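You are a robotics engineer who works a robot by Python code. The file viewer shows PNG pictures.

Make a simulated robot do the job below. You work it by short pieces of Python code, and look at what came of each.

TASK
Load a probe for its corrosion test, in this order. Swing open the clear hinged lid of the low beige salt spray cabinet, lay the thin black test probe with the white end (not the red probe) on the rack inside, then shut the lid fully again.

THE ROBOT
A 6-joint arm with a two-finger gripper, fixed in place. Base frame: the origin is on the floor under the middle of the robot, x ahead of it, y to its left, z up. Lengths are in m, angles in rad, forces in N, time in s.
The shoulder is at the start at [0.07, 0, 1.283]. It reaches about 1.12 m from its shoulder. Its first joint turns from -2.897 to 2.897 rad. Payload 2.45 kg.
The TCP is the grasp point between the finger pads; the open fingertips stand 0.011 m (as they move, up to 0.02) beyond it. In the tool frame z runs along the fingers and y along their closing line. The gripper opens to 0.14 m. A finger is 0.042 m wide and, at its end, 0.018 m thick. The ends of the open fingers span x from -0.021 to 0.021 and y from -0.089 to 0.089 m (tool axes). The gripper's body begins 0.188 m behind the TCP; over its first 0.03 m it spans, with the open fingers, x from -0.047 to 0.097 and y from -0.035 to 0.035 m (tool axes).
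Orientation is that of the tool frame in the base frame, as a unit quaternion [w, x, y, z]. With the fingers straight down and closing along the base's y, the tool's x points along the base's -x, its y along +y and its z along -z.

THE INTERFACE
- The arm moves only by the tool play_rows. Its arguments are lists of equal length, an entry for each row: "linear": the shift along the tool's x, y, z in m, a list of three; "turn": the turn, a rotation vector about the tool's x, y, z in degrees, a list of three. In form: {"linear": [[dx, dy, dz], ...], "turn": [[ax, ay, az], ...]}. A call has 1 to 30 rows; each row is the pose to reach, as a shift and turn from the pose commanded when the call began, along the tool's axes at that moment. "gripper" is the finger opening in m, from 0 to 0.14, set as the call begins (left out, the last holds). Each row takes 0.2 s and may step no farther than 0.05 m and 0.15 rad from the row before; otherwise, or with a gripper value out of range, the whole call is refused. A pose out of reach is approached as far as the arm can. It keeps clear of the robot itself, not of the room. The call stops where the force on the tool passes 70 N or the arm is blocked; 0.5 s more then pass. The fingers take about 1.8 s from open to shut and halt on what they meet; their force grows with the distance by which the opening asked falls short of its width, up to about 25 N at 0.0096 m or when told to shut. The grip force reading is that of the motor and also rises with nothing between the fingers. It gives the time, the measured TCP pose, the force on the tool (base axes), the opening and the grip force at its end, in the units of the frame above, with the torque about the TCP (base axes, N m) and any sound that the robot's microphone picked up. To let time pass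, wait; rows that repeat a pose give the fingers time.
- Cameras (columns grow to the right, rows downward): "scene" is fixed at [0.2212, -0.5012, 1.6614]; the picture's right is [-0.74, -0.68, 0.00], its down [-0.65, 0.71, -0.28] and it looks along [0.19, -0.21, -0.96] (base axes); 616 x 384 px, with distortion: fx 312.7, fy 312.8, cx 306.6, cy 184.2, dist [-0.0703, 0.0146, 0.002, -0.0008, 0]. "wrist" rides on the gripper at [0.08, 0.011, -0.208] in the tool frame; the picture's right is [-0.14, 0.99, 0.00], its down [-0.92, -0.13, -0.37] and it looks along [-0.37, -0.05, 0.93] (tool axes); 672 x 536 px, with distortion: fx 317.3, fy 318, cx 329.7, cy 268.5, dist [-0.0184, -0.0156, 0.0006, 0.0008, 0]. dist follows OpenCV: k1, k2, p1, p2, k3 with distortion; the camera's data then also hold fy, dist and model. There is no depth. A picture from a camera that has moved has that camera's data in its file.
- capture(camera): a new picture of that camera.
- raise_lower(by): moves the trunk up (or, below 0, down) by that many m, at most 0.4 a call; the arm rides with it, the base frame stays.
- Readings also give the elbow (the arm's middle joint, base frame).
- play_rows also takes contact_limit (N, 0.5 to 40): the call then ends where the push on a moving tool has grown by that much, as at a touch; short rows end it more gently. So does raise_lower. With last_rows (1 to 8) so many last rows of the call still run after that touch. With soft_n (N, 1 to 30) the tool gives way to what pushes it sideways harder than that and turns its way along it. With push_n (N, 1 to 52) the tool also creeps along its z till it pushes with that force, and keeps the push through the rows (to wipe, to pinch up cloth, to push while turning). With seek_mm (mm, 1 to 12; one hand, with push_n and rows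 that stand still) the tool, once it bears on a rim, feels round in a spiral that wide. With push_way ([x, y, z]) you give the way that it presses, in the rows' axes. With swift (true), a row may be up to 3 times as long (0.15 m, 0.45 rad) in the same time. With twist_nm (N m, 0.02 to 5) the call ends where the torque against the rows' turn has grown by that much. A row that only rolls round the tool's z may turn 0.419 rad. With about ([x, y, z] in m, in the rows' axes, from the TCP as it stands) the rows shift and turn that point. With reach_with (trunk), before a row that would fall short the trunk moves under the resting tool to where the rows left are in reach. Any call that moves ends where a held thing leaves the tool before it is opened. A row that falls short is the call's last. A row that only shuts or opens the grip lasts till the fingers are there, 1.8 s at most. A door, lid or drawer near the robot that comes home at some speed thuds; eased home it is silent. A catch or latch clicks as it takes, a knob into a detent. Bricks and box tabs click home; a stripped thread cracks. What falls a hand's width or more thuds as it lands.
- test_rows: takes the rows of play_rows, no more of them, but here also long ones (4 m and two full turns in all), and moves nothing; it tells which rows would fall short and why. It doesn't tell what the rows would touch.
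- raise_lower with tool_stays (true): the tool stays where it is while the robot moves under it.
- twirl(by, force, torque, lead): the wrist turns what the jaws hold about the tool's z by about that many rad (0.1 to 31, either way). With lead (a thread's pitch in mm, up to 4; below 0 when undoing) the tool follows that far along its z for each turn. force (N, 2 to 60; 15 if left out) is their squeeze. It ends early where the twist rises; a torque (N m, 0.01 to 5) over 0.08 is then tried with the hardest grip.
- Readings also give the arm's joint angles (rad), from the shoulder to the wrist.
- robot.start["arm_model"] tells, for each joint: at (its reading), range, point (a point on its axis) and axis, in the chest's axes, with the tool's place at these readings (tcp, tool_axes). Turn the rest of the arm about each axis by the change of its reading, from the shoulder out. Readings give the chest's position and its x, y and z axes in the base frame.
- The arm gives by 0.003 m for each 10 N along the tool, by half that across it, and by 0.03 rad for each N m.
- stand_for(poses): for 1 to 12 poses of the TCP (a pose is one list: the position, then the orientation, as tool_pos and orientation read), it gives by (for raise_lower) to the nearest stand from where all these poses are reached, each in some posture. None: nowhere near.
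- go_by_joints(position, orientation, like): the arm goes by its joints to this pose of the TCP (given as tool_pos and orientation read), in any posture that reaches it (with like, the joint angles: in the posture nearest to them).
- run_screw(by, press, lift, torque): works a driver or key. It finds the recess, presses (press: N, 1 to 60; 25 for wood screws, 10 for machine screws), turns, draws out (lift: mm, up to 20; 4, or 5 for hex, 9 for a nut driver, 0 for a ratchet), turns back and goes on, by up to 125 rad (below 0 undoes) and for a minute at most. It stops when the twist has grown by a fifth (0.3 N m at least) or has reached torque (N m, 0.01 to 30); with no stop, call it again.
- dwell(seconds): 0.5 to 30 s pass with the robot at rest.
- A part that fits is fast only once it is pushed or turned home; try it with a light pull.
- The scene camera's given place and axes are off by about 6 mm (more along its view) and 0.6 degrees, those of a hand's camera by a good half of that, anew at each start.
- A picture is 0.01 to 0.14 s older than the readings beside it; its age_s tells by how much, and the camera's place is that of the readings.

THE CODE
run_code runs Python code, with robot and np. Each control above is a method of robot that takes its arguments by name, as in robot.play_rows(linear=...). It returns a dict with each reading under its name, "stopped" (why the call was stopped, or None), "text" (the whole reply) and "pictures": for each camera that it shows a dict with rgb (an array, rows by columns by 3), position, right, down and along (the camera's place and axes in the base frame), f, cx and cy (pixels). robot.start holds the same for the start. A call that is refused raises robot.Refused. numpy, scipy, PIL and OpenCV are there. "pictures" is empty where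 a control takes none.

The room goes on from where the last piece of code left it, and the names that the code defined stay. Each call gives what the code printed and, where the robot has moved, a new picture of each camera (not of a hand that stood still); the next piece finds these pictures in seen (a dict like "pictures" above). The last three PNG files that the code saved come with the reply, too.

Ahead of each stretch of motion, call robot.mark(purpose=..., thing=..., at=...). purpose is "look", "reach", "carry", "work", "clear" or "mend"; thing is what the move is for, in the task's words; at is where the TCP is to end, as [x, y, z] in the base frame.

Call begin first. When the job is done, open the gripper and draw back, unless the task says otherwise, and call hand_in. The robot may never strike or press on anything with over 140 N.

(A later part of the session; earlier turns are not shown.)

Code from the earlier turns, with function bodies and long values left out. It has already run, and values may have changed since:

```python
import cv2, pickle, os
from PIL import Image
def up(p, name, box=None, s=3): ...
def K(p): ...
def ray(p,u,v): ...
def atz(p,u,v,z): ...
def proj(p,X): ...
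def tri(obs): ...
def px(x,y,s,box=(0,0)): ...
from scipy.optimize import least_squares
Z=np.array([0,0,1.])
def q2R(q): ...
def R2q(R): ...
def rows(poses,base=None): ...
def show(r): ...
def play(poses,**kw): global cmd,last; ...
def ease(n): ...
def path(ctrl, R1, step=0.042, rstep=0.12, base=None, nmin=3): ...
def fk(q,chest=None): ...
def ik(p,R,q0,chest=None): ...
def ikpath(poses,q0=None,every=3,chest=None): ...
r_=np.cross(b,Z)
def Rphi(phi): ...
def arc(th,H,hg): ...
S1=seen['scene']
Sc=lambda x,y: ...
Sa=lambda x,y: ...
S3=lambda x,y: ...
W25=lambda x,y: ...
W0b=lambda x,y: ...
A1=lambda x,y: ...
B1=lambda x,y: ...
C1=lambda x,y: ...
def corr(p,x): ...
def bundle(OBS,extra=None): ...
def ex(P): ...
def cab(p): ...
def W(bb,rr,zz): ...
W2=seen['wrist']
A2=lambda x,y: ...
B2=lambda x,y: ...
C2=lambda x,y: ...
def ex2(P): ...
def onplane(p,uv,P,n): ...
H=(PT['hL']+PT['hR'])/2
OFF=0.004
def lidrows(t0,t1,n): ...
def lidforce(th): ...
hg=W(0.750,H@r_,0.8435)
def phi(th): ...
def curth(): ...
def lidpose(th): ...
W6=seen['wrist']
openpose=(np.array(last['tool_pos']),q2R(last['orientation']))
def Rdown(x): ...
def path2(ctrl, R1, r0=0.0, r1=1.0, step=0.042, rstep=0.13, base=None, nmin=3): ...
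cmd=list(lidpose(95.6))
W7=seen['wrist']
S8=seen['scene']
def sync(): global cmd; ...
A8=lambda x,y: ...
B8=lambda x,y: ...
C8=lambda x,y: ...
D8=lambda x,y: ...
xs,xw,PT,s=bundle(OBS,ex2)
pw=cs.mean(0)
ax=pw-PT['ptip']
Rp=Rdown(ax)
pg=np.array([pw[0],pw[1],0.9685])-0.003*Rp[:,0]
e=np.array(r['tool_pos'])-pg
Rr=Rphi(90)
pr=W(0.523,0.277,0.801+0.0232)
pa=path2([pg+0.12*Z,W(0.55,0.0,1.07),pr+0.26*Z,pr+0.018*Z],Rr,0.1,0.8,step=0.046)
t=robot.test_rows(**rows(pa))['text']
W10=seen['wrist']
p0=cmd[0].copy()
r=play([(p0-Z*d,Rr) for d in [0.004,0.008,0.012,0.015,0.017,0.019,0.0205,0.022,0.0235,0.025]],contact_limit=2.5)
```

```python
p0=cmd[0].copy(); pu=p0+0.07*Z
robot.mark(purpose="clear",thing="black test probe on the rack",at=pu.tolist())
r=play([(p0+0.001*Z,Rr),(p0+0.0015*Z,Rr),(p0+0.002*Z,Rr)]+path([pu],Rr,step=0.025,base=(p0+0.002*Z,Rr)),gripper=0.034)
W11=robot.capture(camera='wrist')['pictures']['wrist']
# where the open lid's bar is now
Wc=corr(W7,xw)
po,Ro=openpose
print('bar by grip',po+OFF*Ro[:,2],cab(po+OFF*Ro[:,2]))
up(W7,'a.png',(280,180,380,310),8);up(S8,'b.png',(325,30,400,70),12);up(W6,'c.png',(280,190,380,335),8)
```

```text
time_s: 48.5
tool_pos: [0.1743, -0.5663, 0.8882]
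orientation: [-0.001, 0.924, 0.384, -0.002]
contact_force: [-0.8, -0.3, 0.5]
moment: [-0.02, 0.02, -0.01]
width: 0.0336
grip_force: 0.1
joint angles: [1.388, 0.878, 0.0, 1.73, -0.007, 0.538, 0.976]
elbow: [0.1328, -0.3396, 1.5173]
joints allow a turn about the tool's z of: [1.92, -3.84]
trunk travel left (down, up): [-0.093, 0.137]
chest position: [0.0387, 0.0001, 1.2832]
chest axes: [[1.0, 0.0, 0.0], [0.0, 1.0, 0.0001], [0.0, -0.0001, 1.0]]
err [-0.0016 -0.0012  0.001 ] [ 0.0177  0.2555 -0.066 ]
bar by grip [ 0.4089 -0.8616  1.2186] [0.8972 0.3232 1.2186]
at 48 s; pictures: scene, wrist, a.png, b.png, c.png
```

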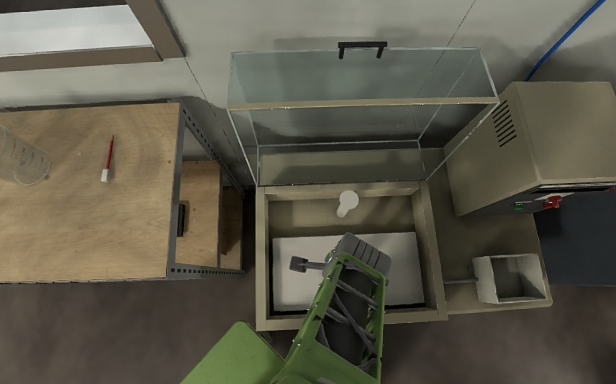

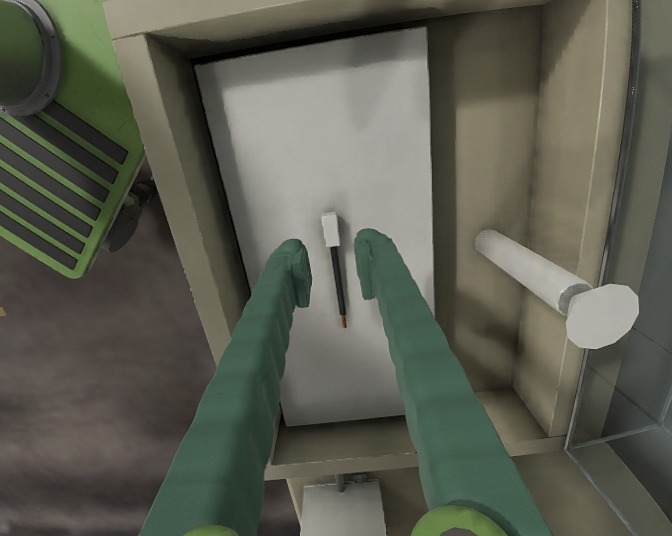

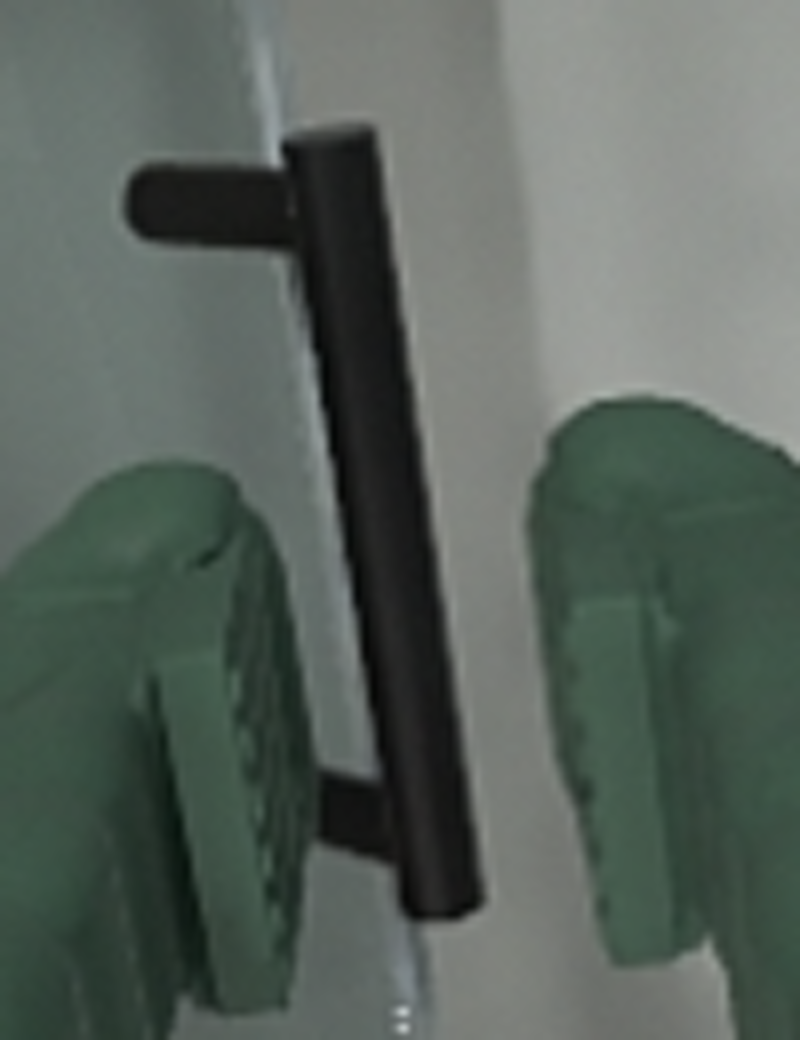

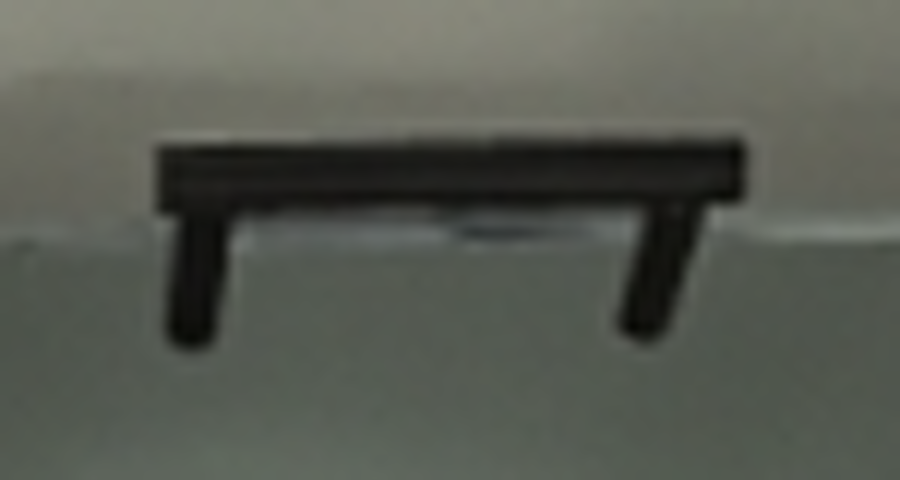

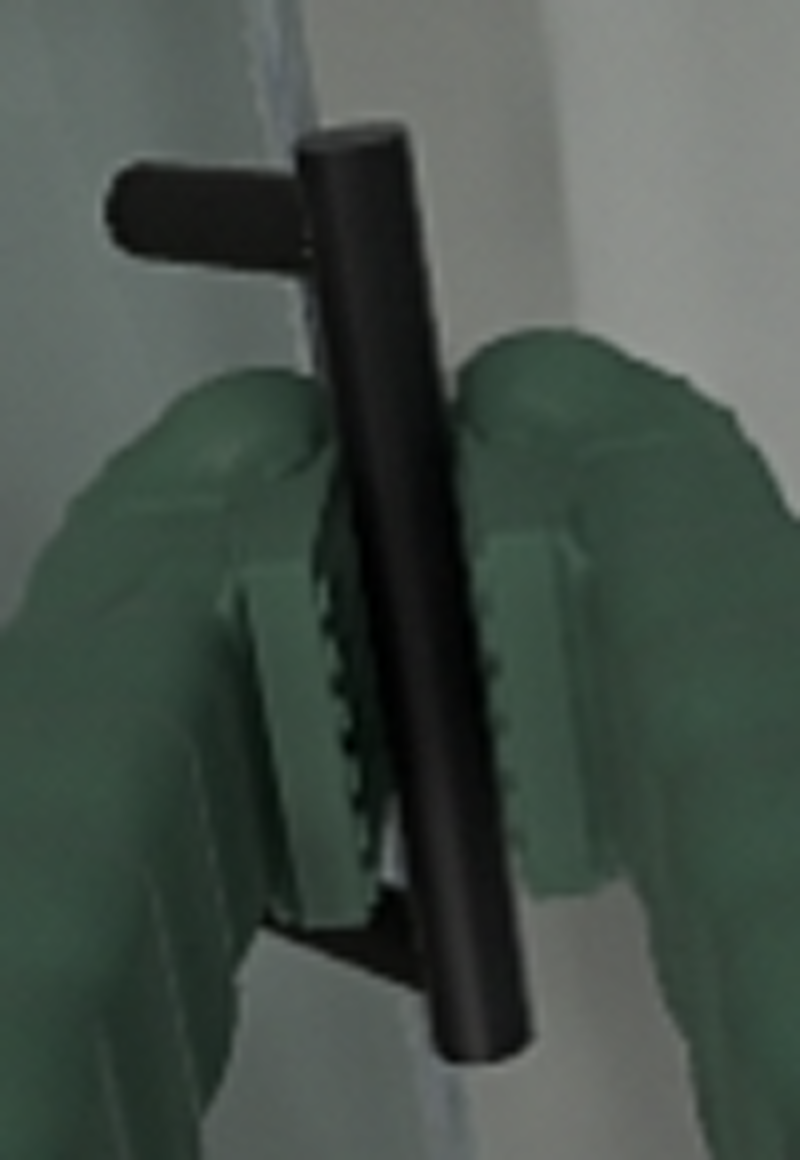

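```python
def barfit(p,uvL,uvR,L=0.084):
    pc=corr(p,xw)
    o,d=ray(pc,*uvL)
    f=lambda X: np.r_[proj(pc,X-r_*L/2)[0]-uvL,proj(pc,X+r_*L/2)[0]-uvR]
    s=least_squares(f,o+0.25*d);return s.x,s.fun
B7,e7=barfit(W7,px(330,136,8,(280,180)),px(443,902,8,(280,180)))
B6,e6=barfit(W6,px(352,138,8,(280,190)),px(484,1040,8,(280,190)))
B2_,e2=barfit(W2,A2(387,286),A2(499,1026))
print(cab(B7),e7,cab(B6),e6,cab(B2_),e2, Ro.T@(B6-po),Ro.T@(B7-po))
Rh=Rphi(53)
pgr=po.copy(); ppre=pgr-0.05*Rh[:,2]+0.003*Rh[:,1]
pa=path2([pu+0.25*Z,W(0.58,0.32,1.36),ppre-0.11*Rh[:,2],ppre],Rh,0.1,0.85,step=0.048)
print(len(pa),[cab(p).round(3) for p,_ in pa]);ikpath(pa)
t=robot.test_rows(**rows(pa))['text'];print(t)
clr=min(np.hypot(*(cab(p+0.02*R[:,2])[[0,2]]-[0.787,1.2])) for p,R in pa);print('clearance to lid edge',clr)
if t.startswith('every') and clr>0.06 and np.linalg.norm(B7-B6)<0.006:
    robot.mark(purpose="reach",thing="handle of the clear hinged lid",at=pgr.tolist())
    r=play(pa,gripper=0.024)
```

```text
[0.8949 0.3217 1.2232] [-0.1675  0.0253  0.1878 -0.0284] [0.8947 0.3233 1.2222] [-0.3371  0.0515  0.3869 -0.0592] [0.3625 0.3215 0.9514] [-0.0896  0.0137  0.1001 -0.0154] [-0.0001  0.0003 -0.0004] [ 0.0016  0.0011 -0.0011]
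22 [array([0.523, 0.277, 0.891]), array([0.523, 0.277, 0.901]), array([0.523, 0.277, 0.917]), array([0.524, 0.278, 0.94 ]), array([0.526, 0.279, 0.969]), array([0.528, 0.28 , 1.002]), array([0.533, 0.282, 1.04 ]), array([0.541, 0.285, 1.081]), array([0.552, 0.289, 1.124]), array([0.568, 0.294, 1.167]), array([0.589, 0.299, 1.209]), array([0.617, 0.304, 1.248]), array([0.65 , 0.31 , 1.279]), array([0.689, 0.314, 1.301]), array([0.729, 0.318, 1.312]), array([0.767, 0.321, 1.313]), array([0.8  , 0.322, 1.307]), array([0.826, 0.323, 1.297]), array([0.846, 0.323, 1.285]), array([0.858, 0.323, 1.274]), array([0.865, 0.323, 1.266]), array([0.867, 0.323, 1.263])]
0 [ 0.176 -0.565  0.891] [ 1.38  0.87  0.    1.73 -0.    0.54  0.97] 0.0 elbow [ 0.13 -0.34  1.52] wrist [ 0.18 -0.57  1.21]
3 [ 0.176 -0.566  0.94 ] [ 1.38  0.78  0.    1.74 -0.    0.62  0.97] 0.0 elbow [ 0.13 -0.32  1.55] wrist [ 0.18 -0.57  1.26]
6 [ 0.179 -0.576  1.04 ] [1.41 0.6  0.   1.77 0.07 0.71 0.89] 0.0 elbow [ 0.11 -0.26  1.6 ] wrist [ 0.16 -0.56  1.36]
9 [ 0.196 -0.608  1.167] [1.45 0.42 0.   1.72 0.23 0.8  0.76] 0.0 elbow [ 0.09 -0.2   1.65] wrist [ 0.13 -0.55  1.48]
12 [ 0.243 -0.678  1.279] [1.45 0.4  0.   1.51 0.4  0.87 0.7 ] 0.0 elbow [ 0.09 -0.2   1.65] wrist [ 0.14 -0.57  1.56]
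15 [ 0.318 -0.768  1.313] [1.39 0.58 0.   1.2  0.46 0.87 0.75] 0.0 elbow [ 0.12 -0.26  1.61] wrist [ 0.18 -0.63  1.57]
18 [ 0.372 -0.825  1.285] [1.33 0.79 0.   0.91 0.41 0.92 0.86] 0.0 elbow [ 0.14 -0.31  1.55] wrist [ 0.24 -0.69  1.54]
21 [ 0.387 -0.84   1.263] [1.32 0.86 0.   0.83 0.4  0.92 0.88] 0.0 elbow [ 0.15 -0.33  1.52] wrist [ 0.25 -0.7   1.52]
every row is in reach
clearance to lid edge 0.09448796406662831
time_s: 53.4
tool_pos: [0.387, -0.8416, 1.2642]
orientation: [0.291, 0.876, 0.366, 0.12]
contact_force: [0.0, 0.4, 0.0]
moment: [-0.03, 0.0, -0.02]
width: 0.0236
grip_force: 0.1
joint angles: [1.319, 0.866, 0.0, 0.815, 0.389, 0.929, 0.881]
elbow: [0.1563, -0.3321, 1.5225]
joints allow a turn about the tool's z of: [2.094, -3.84]
trunk travel left (down, up): [-0.093, 0.137]
chest position: [0.0386, 0.0002, 1.2833]
chest axes: [[1.0, 0.0, 0.0001], [0.0, 1.0, 0.0], [-0.0001, 0.0, 1.0]]
err [-0.0004 -0.0013  0.0008] [0.1084 0.3348 0.0981]
at 53 s; pictures: scene, wrist
```

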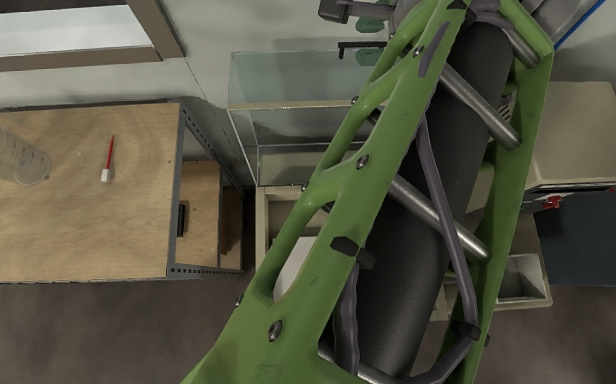

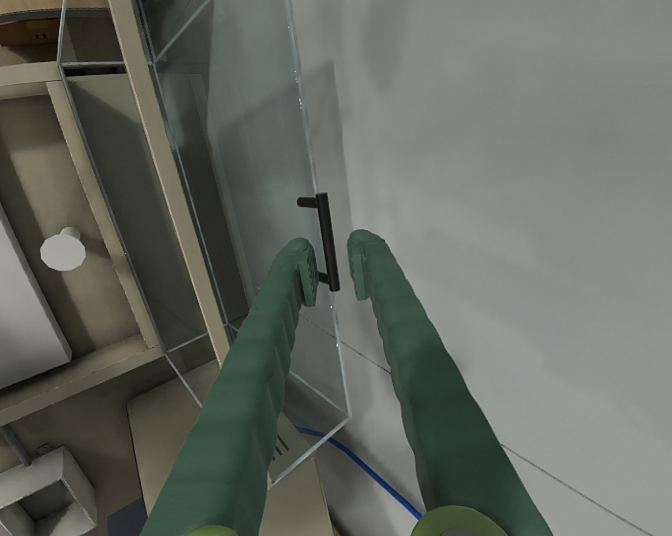

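```python
pgr=(B7+B6)/2-0.002*Rh[:,2]+np.array([0,0.0007,0])
r=play(path([pgr],Rh,step=0.02))
if not r['stopped'] and np.linalg.norm(r['contact_force'])<4:
    r=play([(pgr,Rh)],gripper=0.0)
print(curth(),lidpose(95.5)[0]-pgr)
```

```text
time_s: 54.6
tool_pos: [0.4053, -0.8584, 1.2243]
orientation: [0.291, 0.876, 0.366, 0.12]
contact_force: [0.4, -0.3, 0.7]
moment: [0.0, 0.01, -0.03]
width: 0.0236
grip_force: 0.1
joint angles: [1.3, 0.962, 0.0, 0.731, 0.38, 0.909, 0.899]
elbow: [0.167, -0.3485, 1.4893]
joints allow a turn about the tool's z of: [2.094, -3.84]
trunk travel left (down, up): [-0.093, 0.137]
chest position: [0.0387, 0.0001, 1.2833]
chest axes: [[1.0, 0.0, 0.0], [0.0, 1.0, 0.0001], [0.0, -0.0001, 1.0]]
err [-0.0015 -0.0006 -0.    ] [0.1084 0.3348 0.0981]
time_s: 55.7
tool_pos: [0.4052, -0.8584, 1.2241]
orientation: [0.291, 0.877, 0.364, 0.12]
contact_force: [0.3, 0.8, -0.7]
mean force: [0.05, 0.15, 0.12]
moment: [0.06, -0.05, -0.06]
width: 0.0079
grip_force: 24.7
joint angles: [1.3, 0.962, 0.0, 0.733, 0.382, 0.908, 0.902]
elbow: [0.167, -0.3485, 1.4893]
joints allow a turn about the tool's z of: [2.094, -3.84]
trunk travel left (down, up): [-0.093, 0.137]
chest position: [0.0387, 0.0002, 1.2833]
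chest axes: [[1.0, 0.0, 0.0], [0.0, 1.0, 0.0], [0.0, 0.0, 1.0]]
err [-0.0016 -0.0006 -0.0002] [ 0.1699  0.2817 -0.1443]
(np.float64(95.28999648534932), np.float64(0.002971759932787532), np.float64(0.002298270086696863)) [-0.0012  0.0004 -0.0036]
at 56 s; pictures: scene, wrist
```

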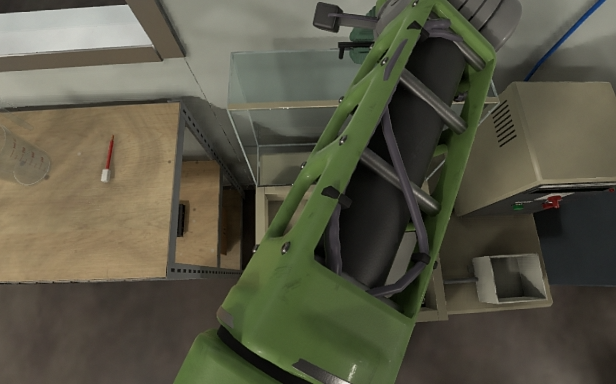

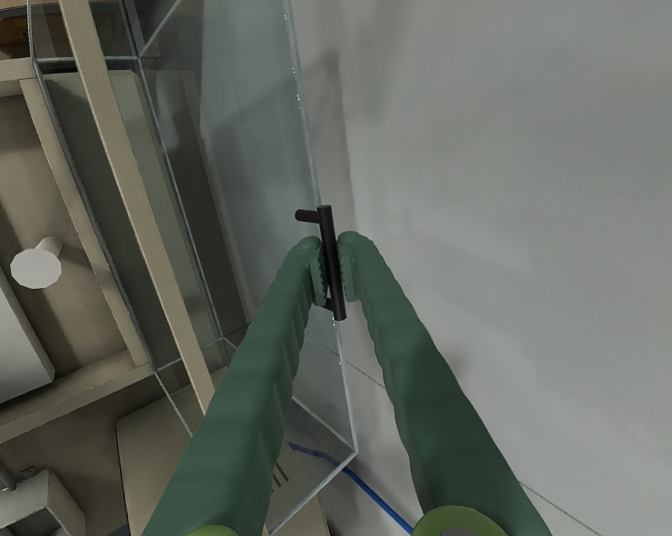

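```python
def phi(th): return np.interp(th,[0,70,90,95.5],[22,54,54,53])
d0=pgr-lidpose(95.5)[0]
def closepose(th):
    p,R=lidpose(th);u=arc(th,H,hg)-hg;u/=np.linalg.norm(u)
    return (p+u*np.interp(th,[0,22,67,87,95.5],[-0.0005,0,0.0015,0.003,0.0037])+r_*(d0@r_),R)
print(closepose(95.5)[0]-pgr)
pa=[closepose(95.5+(3-95.5)*e) for e in ease(28)]
t=robot.test_rows(**rows(pa))['text'];print(t)
if t.startswith('every'):
    robot.mark(purpose="work",thing="clear hinged lid: shut fully",at=closepose(0)[0].tolist())
    r=play(pa);print(curth());lidforce(3)
```

```text
[ 0.0002 -0.0001 -0.0001]
every row is in reach
time_s: 61.8
tool_pos: [0.0367, -0.4872, 0.9747]
orientation: [0.507, 0.771, 0.321, 0.212]
contact_force: [7.6, -6.5, -2.0]
moment: [-0.14, -0.06, -0.11]
width: 0.0059
grip_force: 24.3
joint angles: [2.285, 0.963, 0.0, 2.264, 1.676, 1.173, -1.663]
elbow: [-0.1691, -0.2748, 1.488]
joints allow a turn about the tool's z of: [4.538, -1.222]
trunk travel left (down, up): [-0.093, 0.137]
chest position: [0.0408, -0.0011, 1.2827]
chest axes: [[1.0, 0.0, -0.0005], [0.0, 1.0, 0.0005], [0.0005, -0.0005, 1.0]]
err [ 0.0026 -0.0022  0.0011] [ 0.0137 -0.1009  0.0612]
(np.float64(3.2776500422252326), np.float64(-0.0025855085597157323), np.float64(-0.0014532336497146692))
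radial out -10.08770025569349 tangent open 1.3023975513408703 along -0.7430102082359329
at 62 s; pictures: scene, wrist
```

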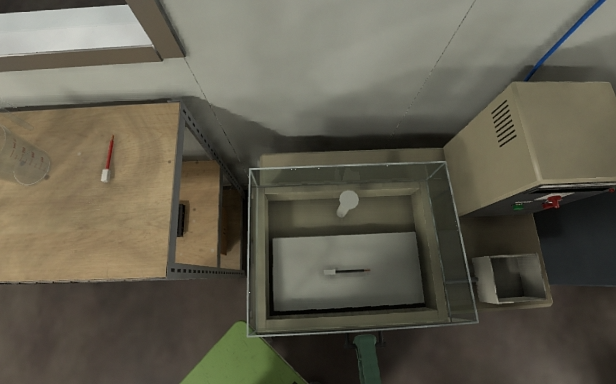

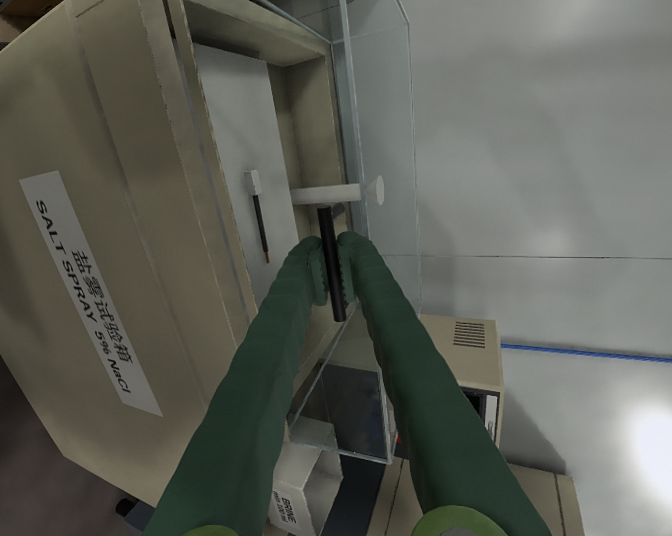

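```python
pa=[]
for i,e in enumerate(ease(8)):
    th=3+(-0.3-3)*e;p,R=closepose(th);u=arc(th,H,hg)-hg;u/=np.linalg.norm(u)
    pa.append((p-u*0.0035*min(1,(i+1)/4),R))
r=play(pa,contact_limit=22);print(curth());lidforce(0)
```

```text
time_s: 63.8
tool_pos: [0.0304, -0.4832, 0.9517]
orientation: [0.515, 0.767, 0.318, 0.214]
contact_force: [1.5, 1.6, 0.3]
moment: [-0.01, -0.16, 0.1]
width: 0.0059
grip_force: 24.8
joint angles: [2.309, 1.04, 0.0, 2.227, 1.667, 1.192, -1.703]
elbow: [-0.1861, -0.2808, 1.4605]
joints allow a turn about the tool's z of: [4.712, -1.222]
trunk travel left (down, up): [-0.093, 0.137]
chest position: [0.0398, 0.0009, 1.2821]
chest axes: [[1.0, 0.0, -0.0001], [0.0, 1.0, -0.0001], [0.0001, 0.0001, 1.0]]
err [-0.0014 -0.0006  0.0012] [ 0.1879  0.129  -0.1336]
(np.float64(-0.17909175045455647), np.float64(-0.002450447894047969), np.float64(0.00016136446870274046))
radial out 0.14186971550346955 tangent open 0.2717524144949461 along -2.1922644934038256
at 64 s; pictures: scene, wrist
```

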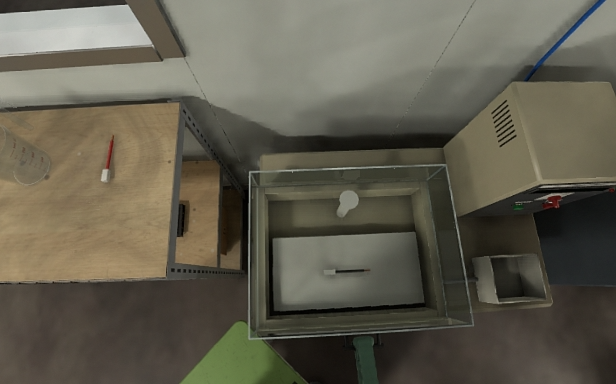

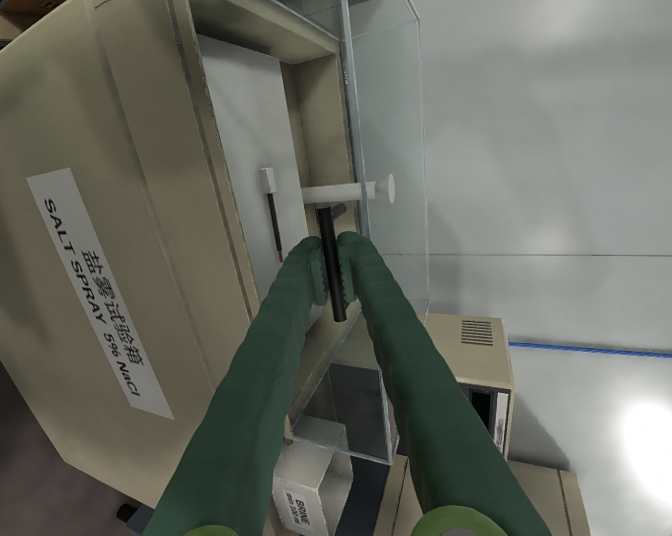

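```python
p0,R0=cmd[0].copy(),cmd[1].copy()
pb=p0-0.04*R0[:,2]; pf=p0-0.15*R0[:,2]+0.02*Z
pa=[(p0,R0)]*3+path([pb],R0,step=0.025)
pa2=path([pf],Rphi(35),step=0.03,base=(pb,R0))
t=robot.test_rows(**rows(pa+pa2))['text'];print(t)
if t.startswith('every'):
    robot.mark(purpose="clear",thing="handle of the shut lid",at=pf.tolist())
    r=play(pa,gripper=0.024)
    if not r['stopped']: r=play(pa2,gripper=0.14)
    Sf=robot.capture(camera='scene')['pictures']['scene']
    a=np.vstack([S1['rgb'],Sf['rgb']])
    Image.fromarray(cv2.resize(a,None,fx=2,fy=2,interpolation=cv2.INTER_CUBIC)).save('a.png')
    g=lambda p,bx:cv2.cvtColor(p['rgb'][bx[1]:bx[3],bx[0]:bx[2]],cv2.COLOR_RGB2GRAY).astype(np.float32)
    for nm,bx in [('lid FR',(455,310,487,342)),('lid BR',(430,152,462,184)),('red',(90,128,130,188))]:
        print(nm,cv2.phaseCorrelate(g(S1,bx),g(Sf,bx)))
```

```text
every row is in reach
time_s: 66.4
tool_pos: [0.0061, -0.4574, 0.9677]
orientation: [0.515, 0.767, 0.317, 0.213]
contact_force: [0.8, -0.2, 0.6]
moment: [0.05, -0.03, 0.0]
width: 0.024
grip_force: 0.0
joint angles: [2.409, 0.998, 0.0, 2.253, 1.564, 1.18, -1.689]
elbow: [-0.2063, -0.2497, 1.4763]
joints allow a turn about the tool's z of: [4.712, -1.222]
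trunk travel left (down, up): [-0.093, 0.137]
chest position: [0.0397, 0.0008, 1.2821]
chest axes: [[1.0, 0.0, 0.0], [0.0, 1.0, 0.0], [0.0, 0.0, 1.0]]
err [ 0.0006 -0.001   0.0023] [ 0.1761  0.1576 -0.2806]
time_s: 68.2
tool_pos: [-0.0708, -0.3857, 1.0284]
orientation: [0.426, 0.82, 0.339, 0.177]
contact_force: [-0.8, 0.3, 0.4]
moment: [0.05, 0.0, -0.01]
width: 0.1401
grip_force: 0.0
joint angles: [2.59, 0.663, 0.0, 2.334, 1.241, 1.0, -1.401]
elbow: [-0.1741, -0.1506, 1.5847]
joints allow a turn about the tool's z of: [4.363, -1.571]
trunk travel left (down, up): [-0.093, 0.137]
chest position: [0.0397, 0.0009, 1.282]
chest axes: [[1.0, 0.0, 0.0], [0.0, 1.0, 0.0], [0.0, 0.0, 1.0]]
err [-0.0039 -0.0011  0.0017] [ 0.1018 -0.0157 -0.2349]
lid FR ((0.012450429430263199, -0.11275085785028693), 0.9814368151128292)
lid BR ((-0.16870183121661242, -0.12191677284926072), 0.9556973199360073)
red ((-0.0032249682419127623, -0.05972126386717491), 0.9768605629603068)
at 68 s; pictures: scene, wrist, a.png
```

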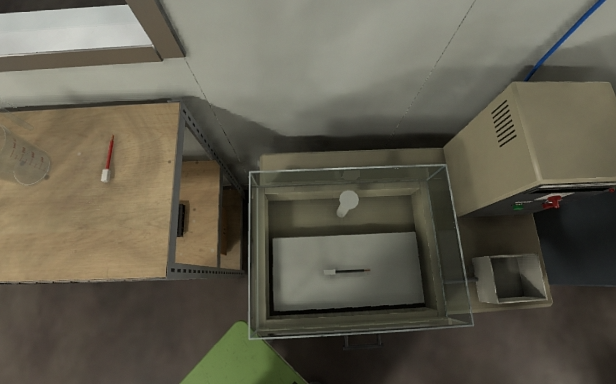

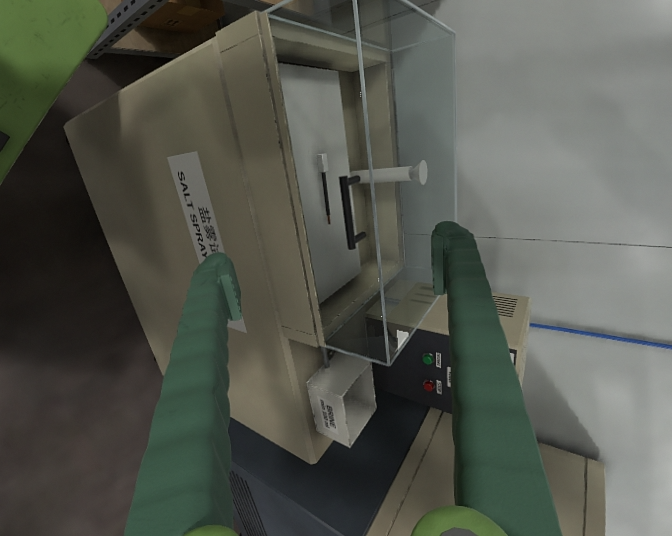

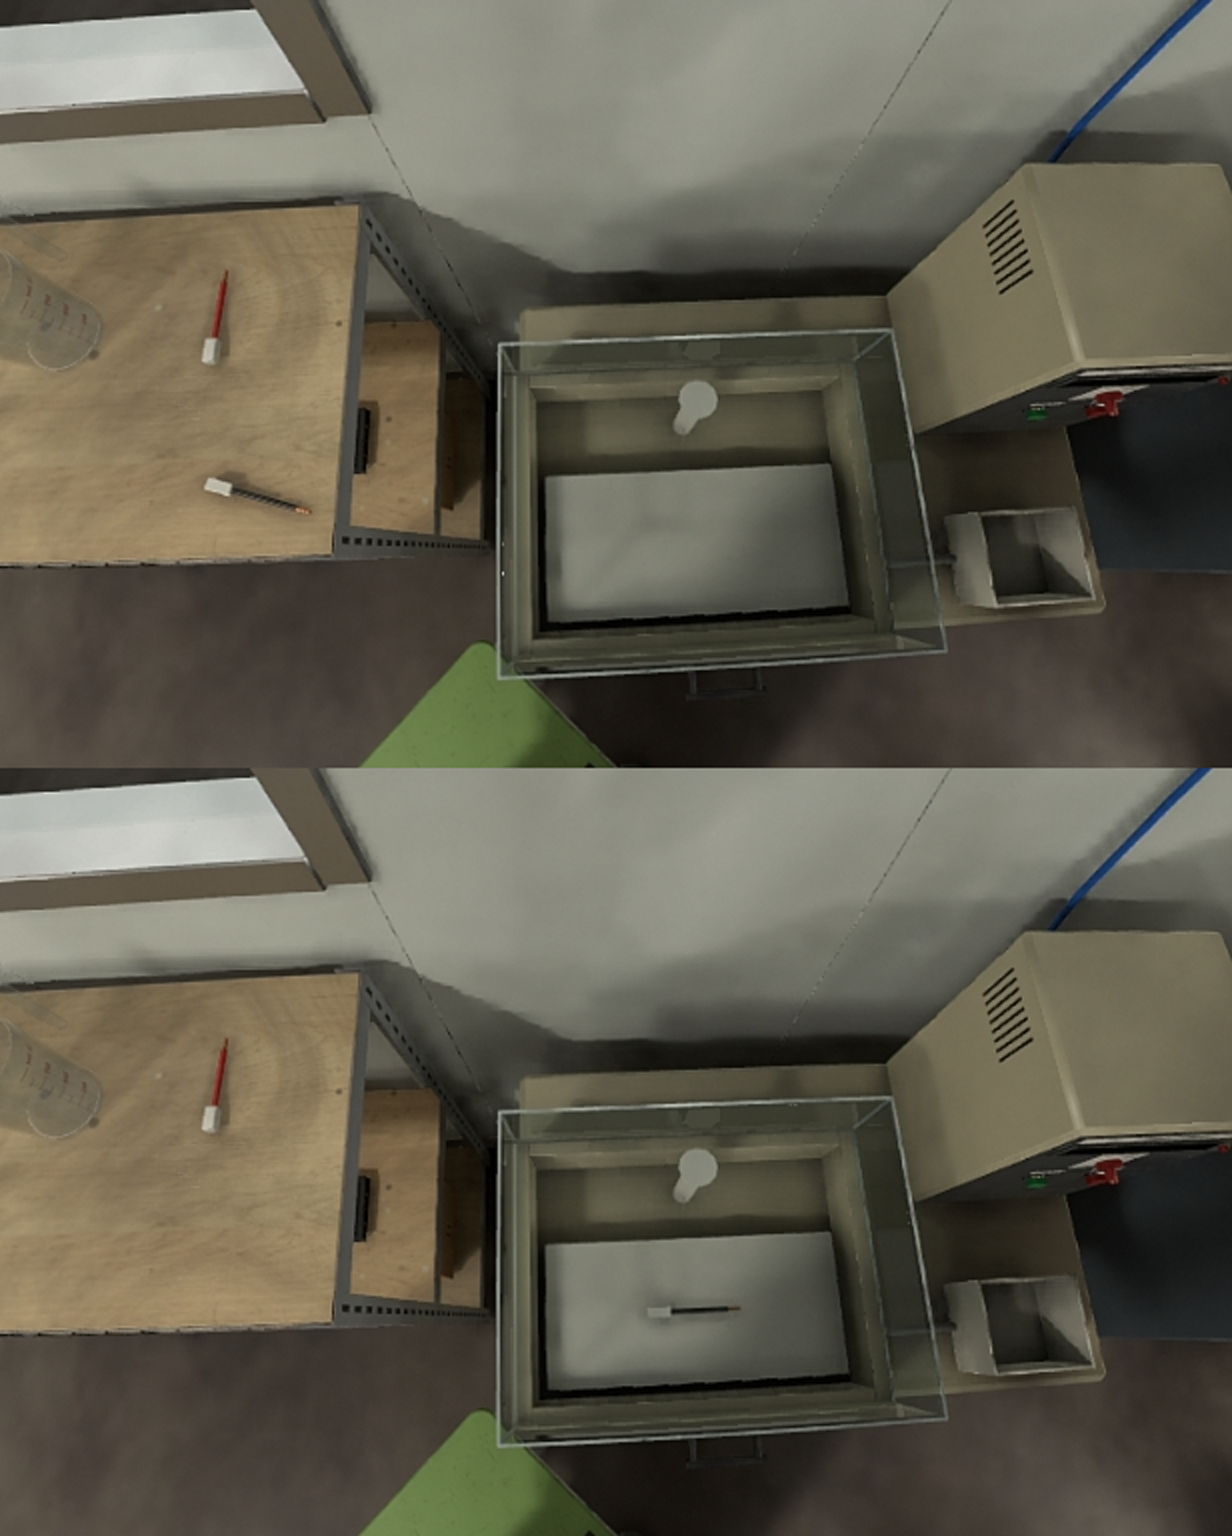

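Request:
hand_in()

```text
Handed in.
```

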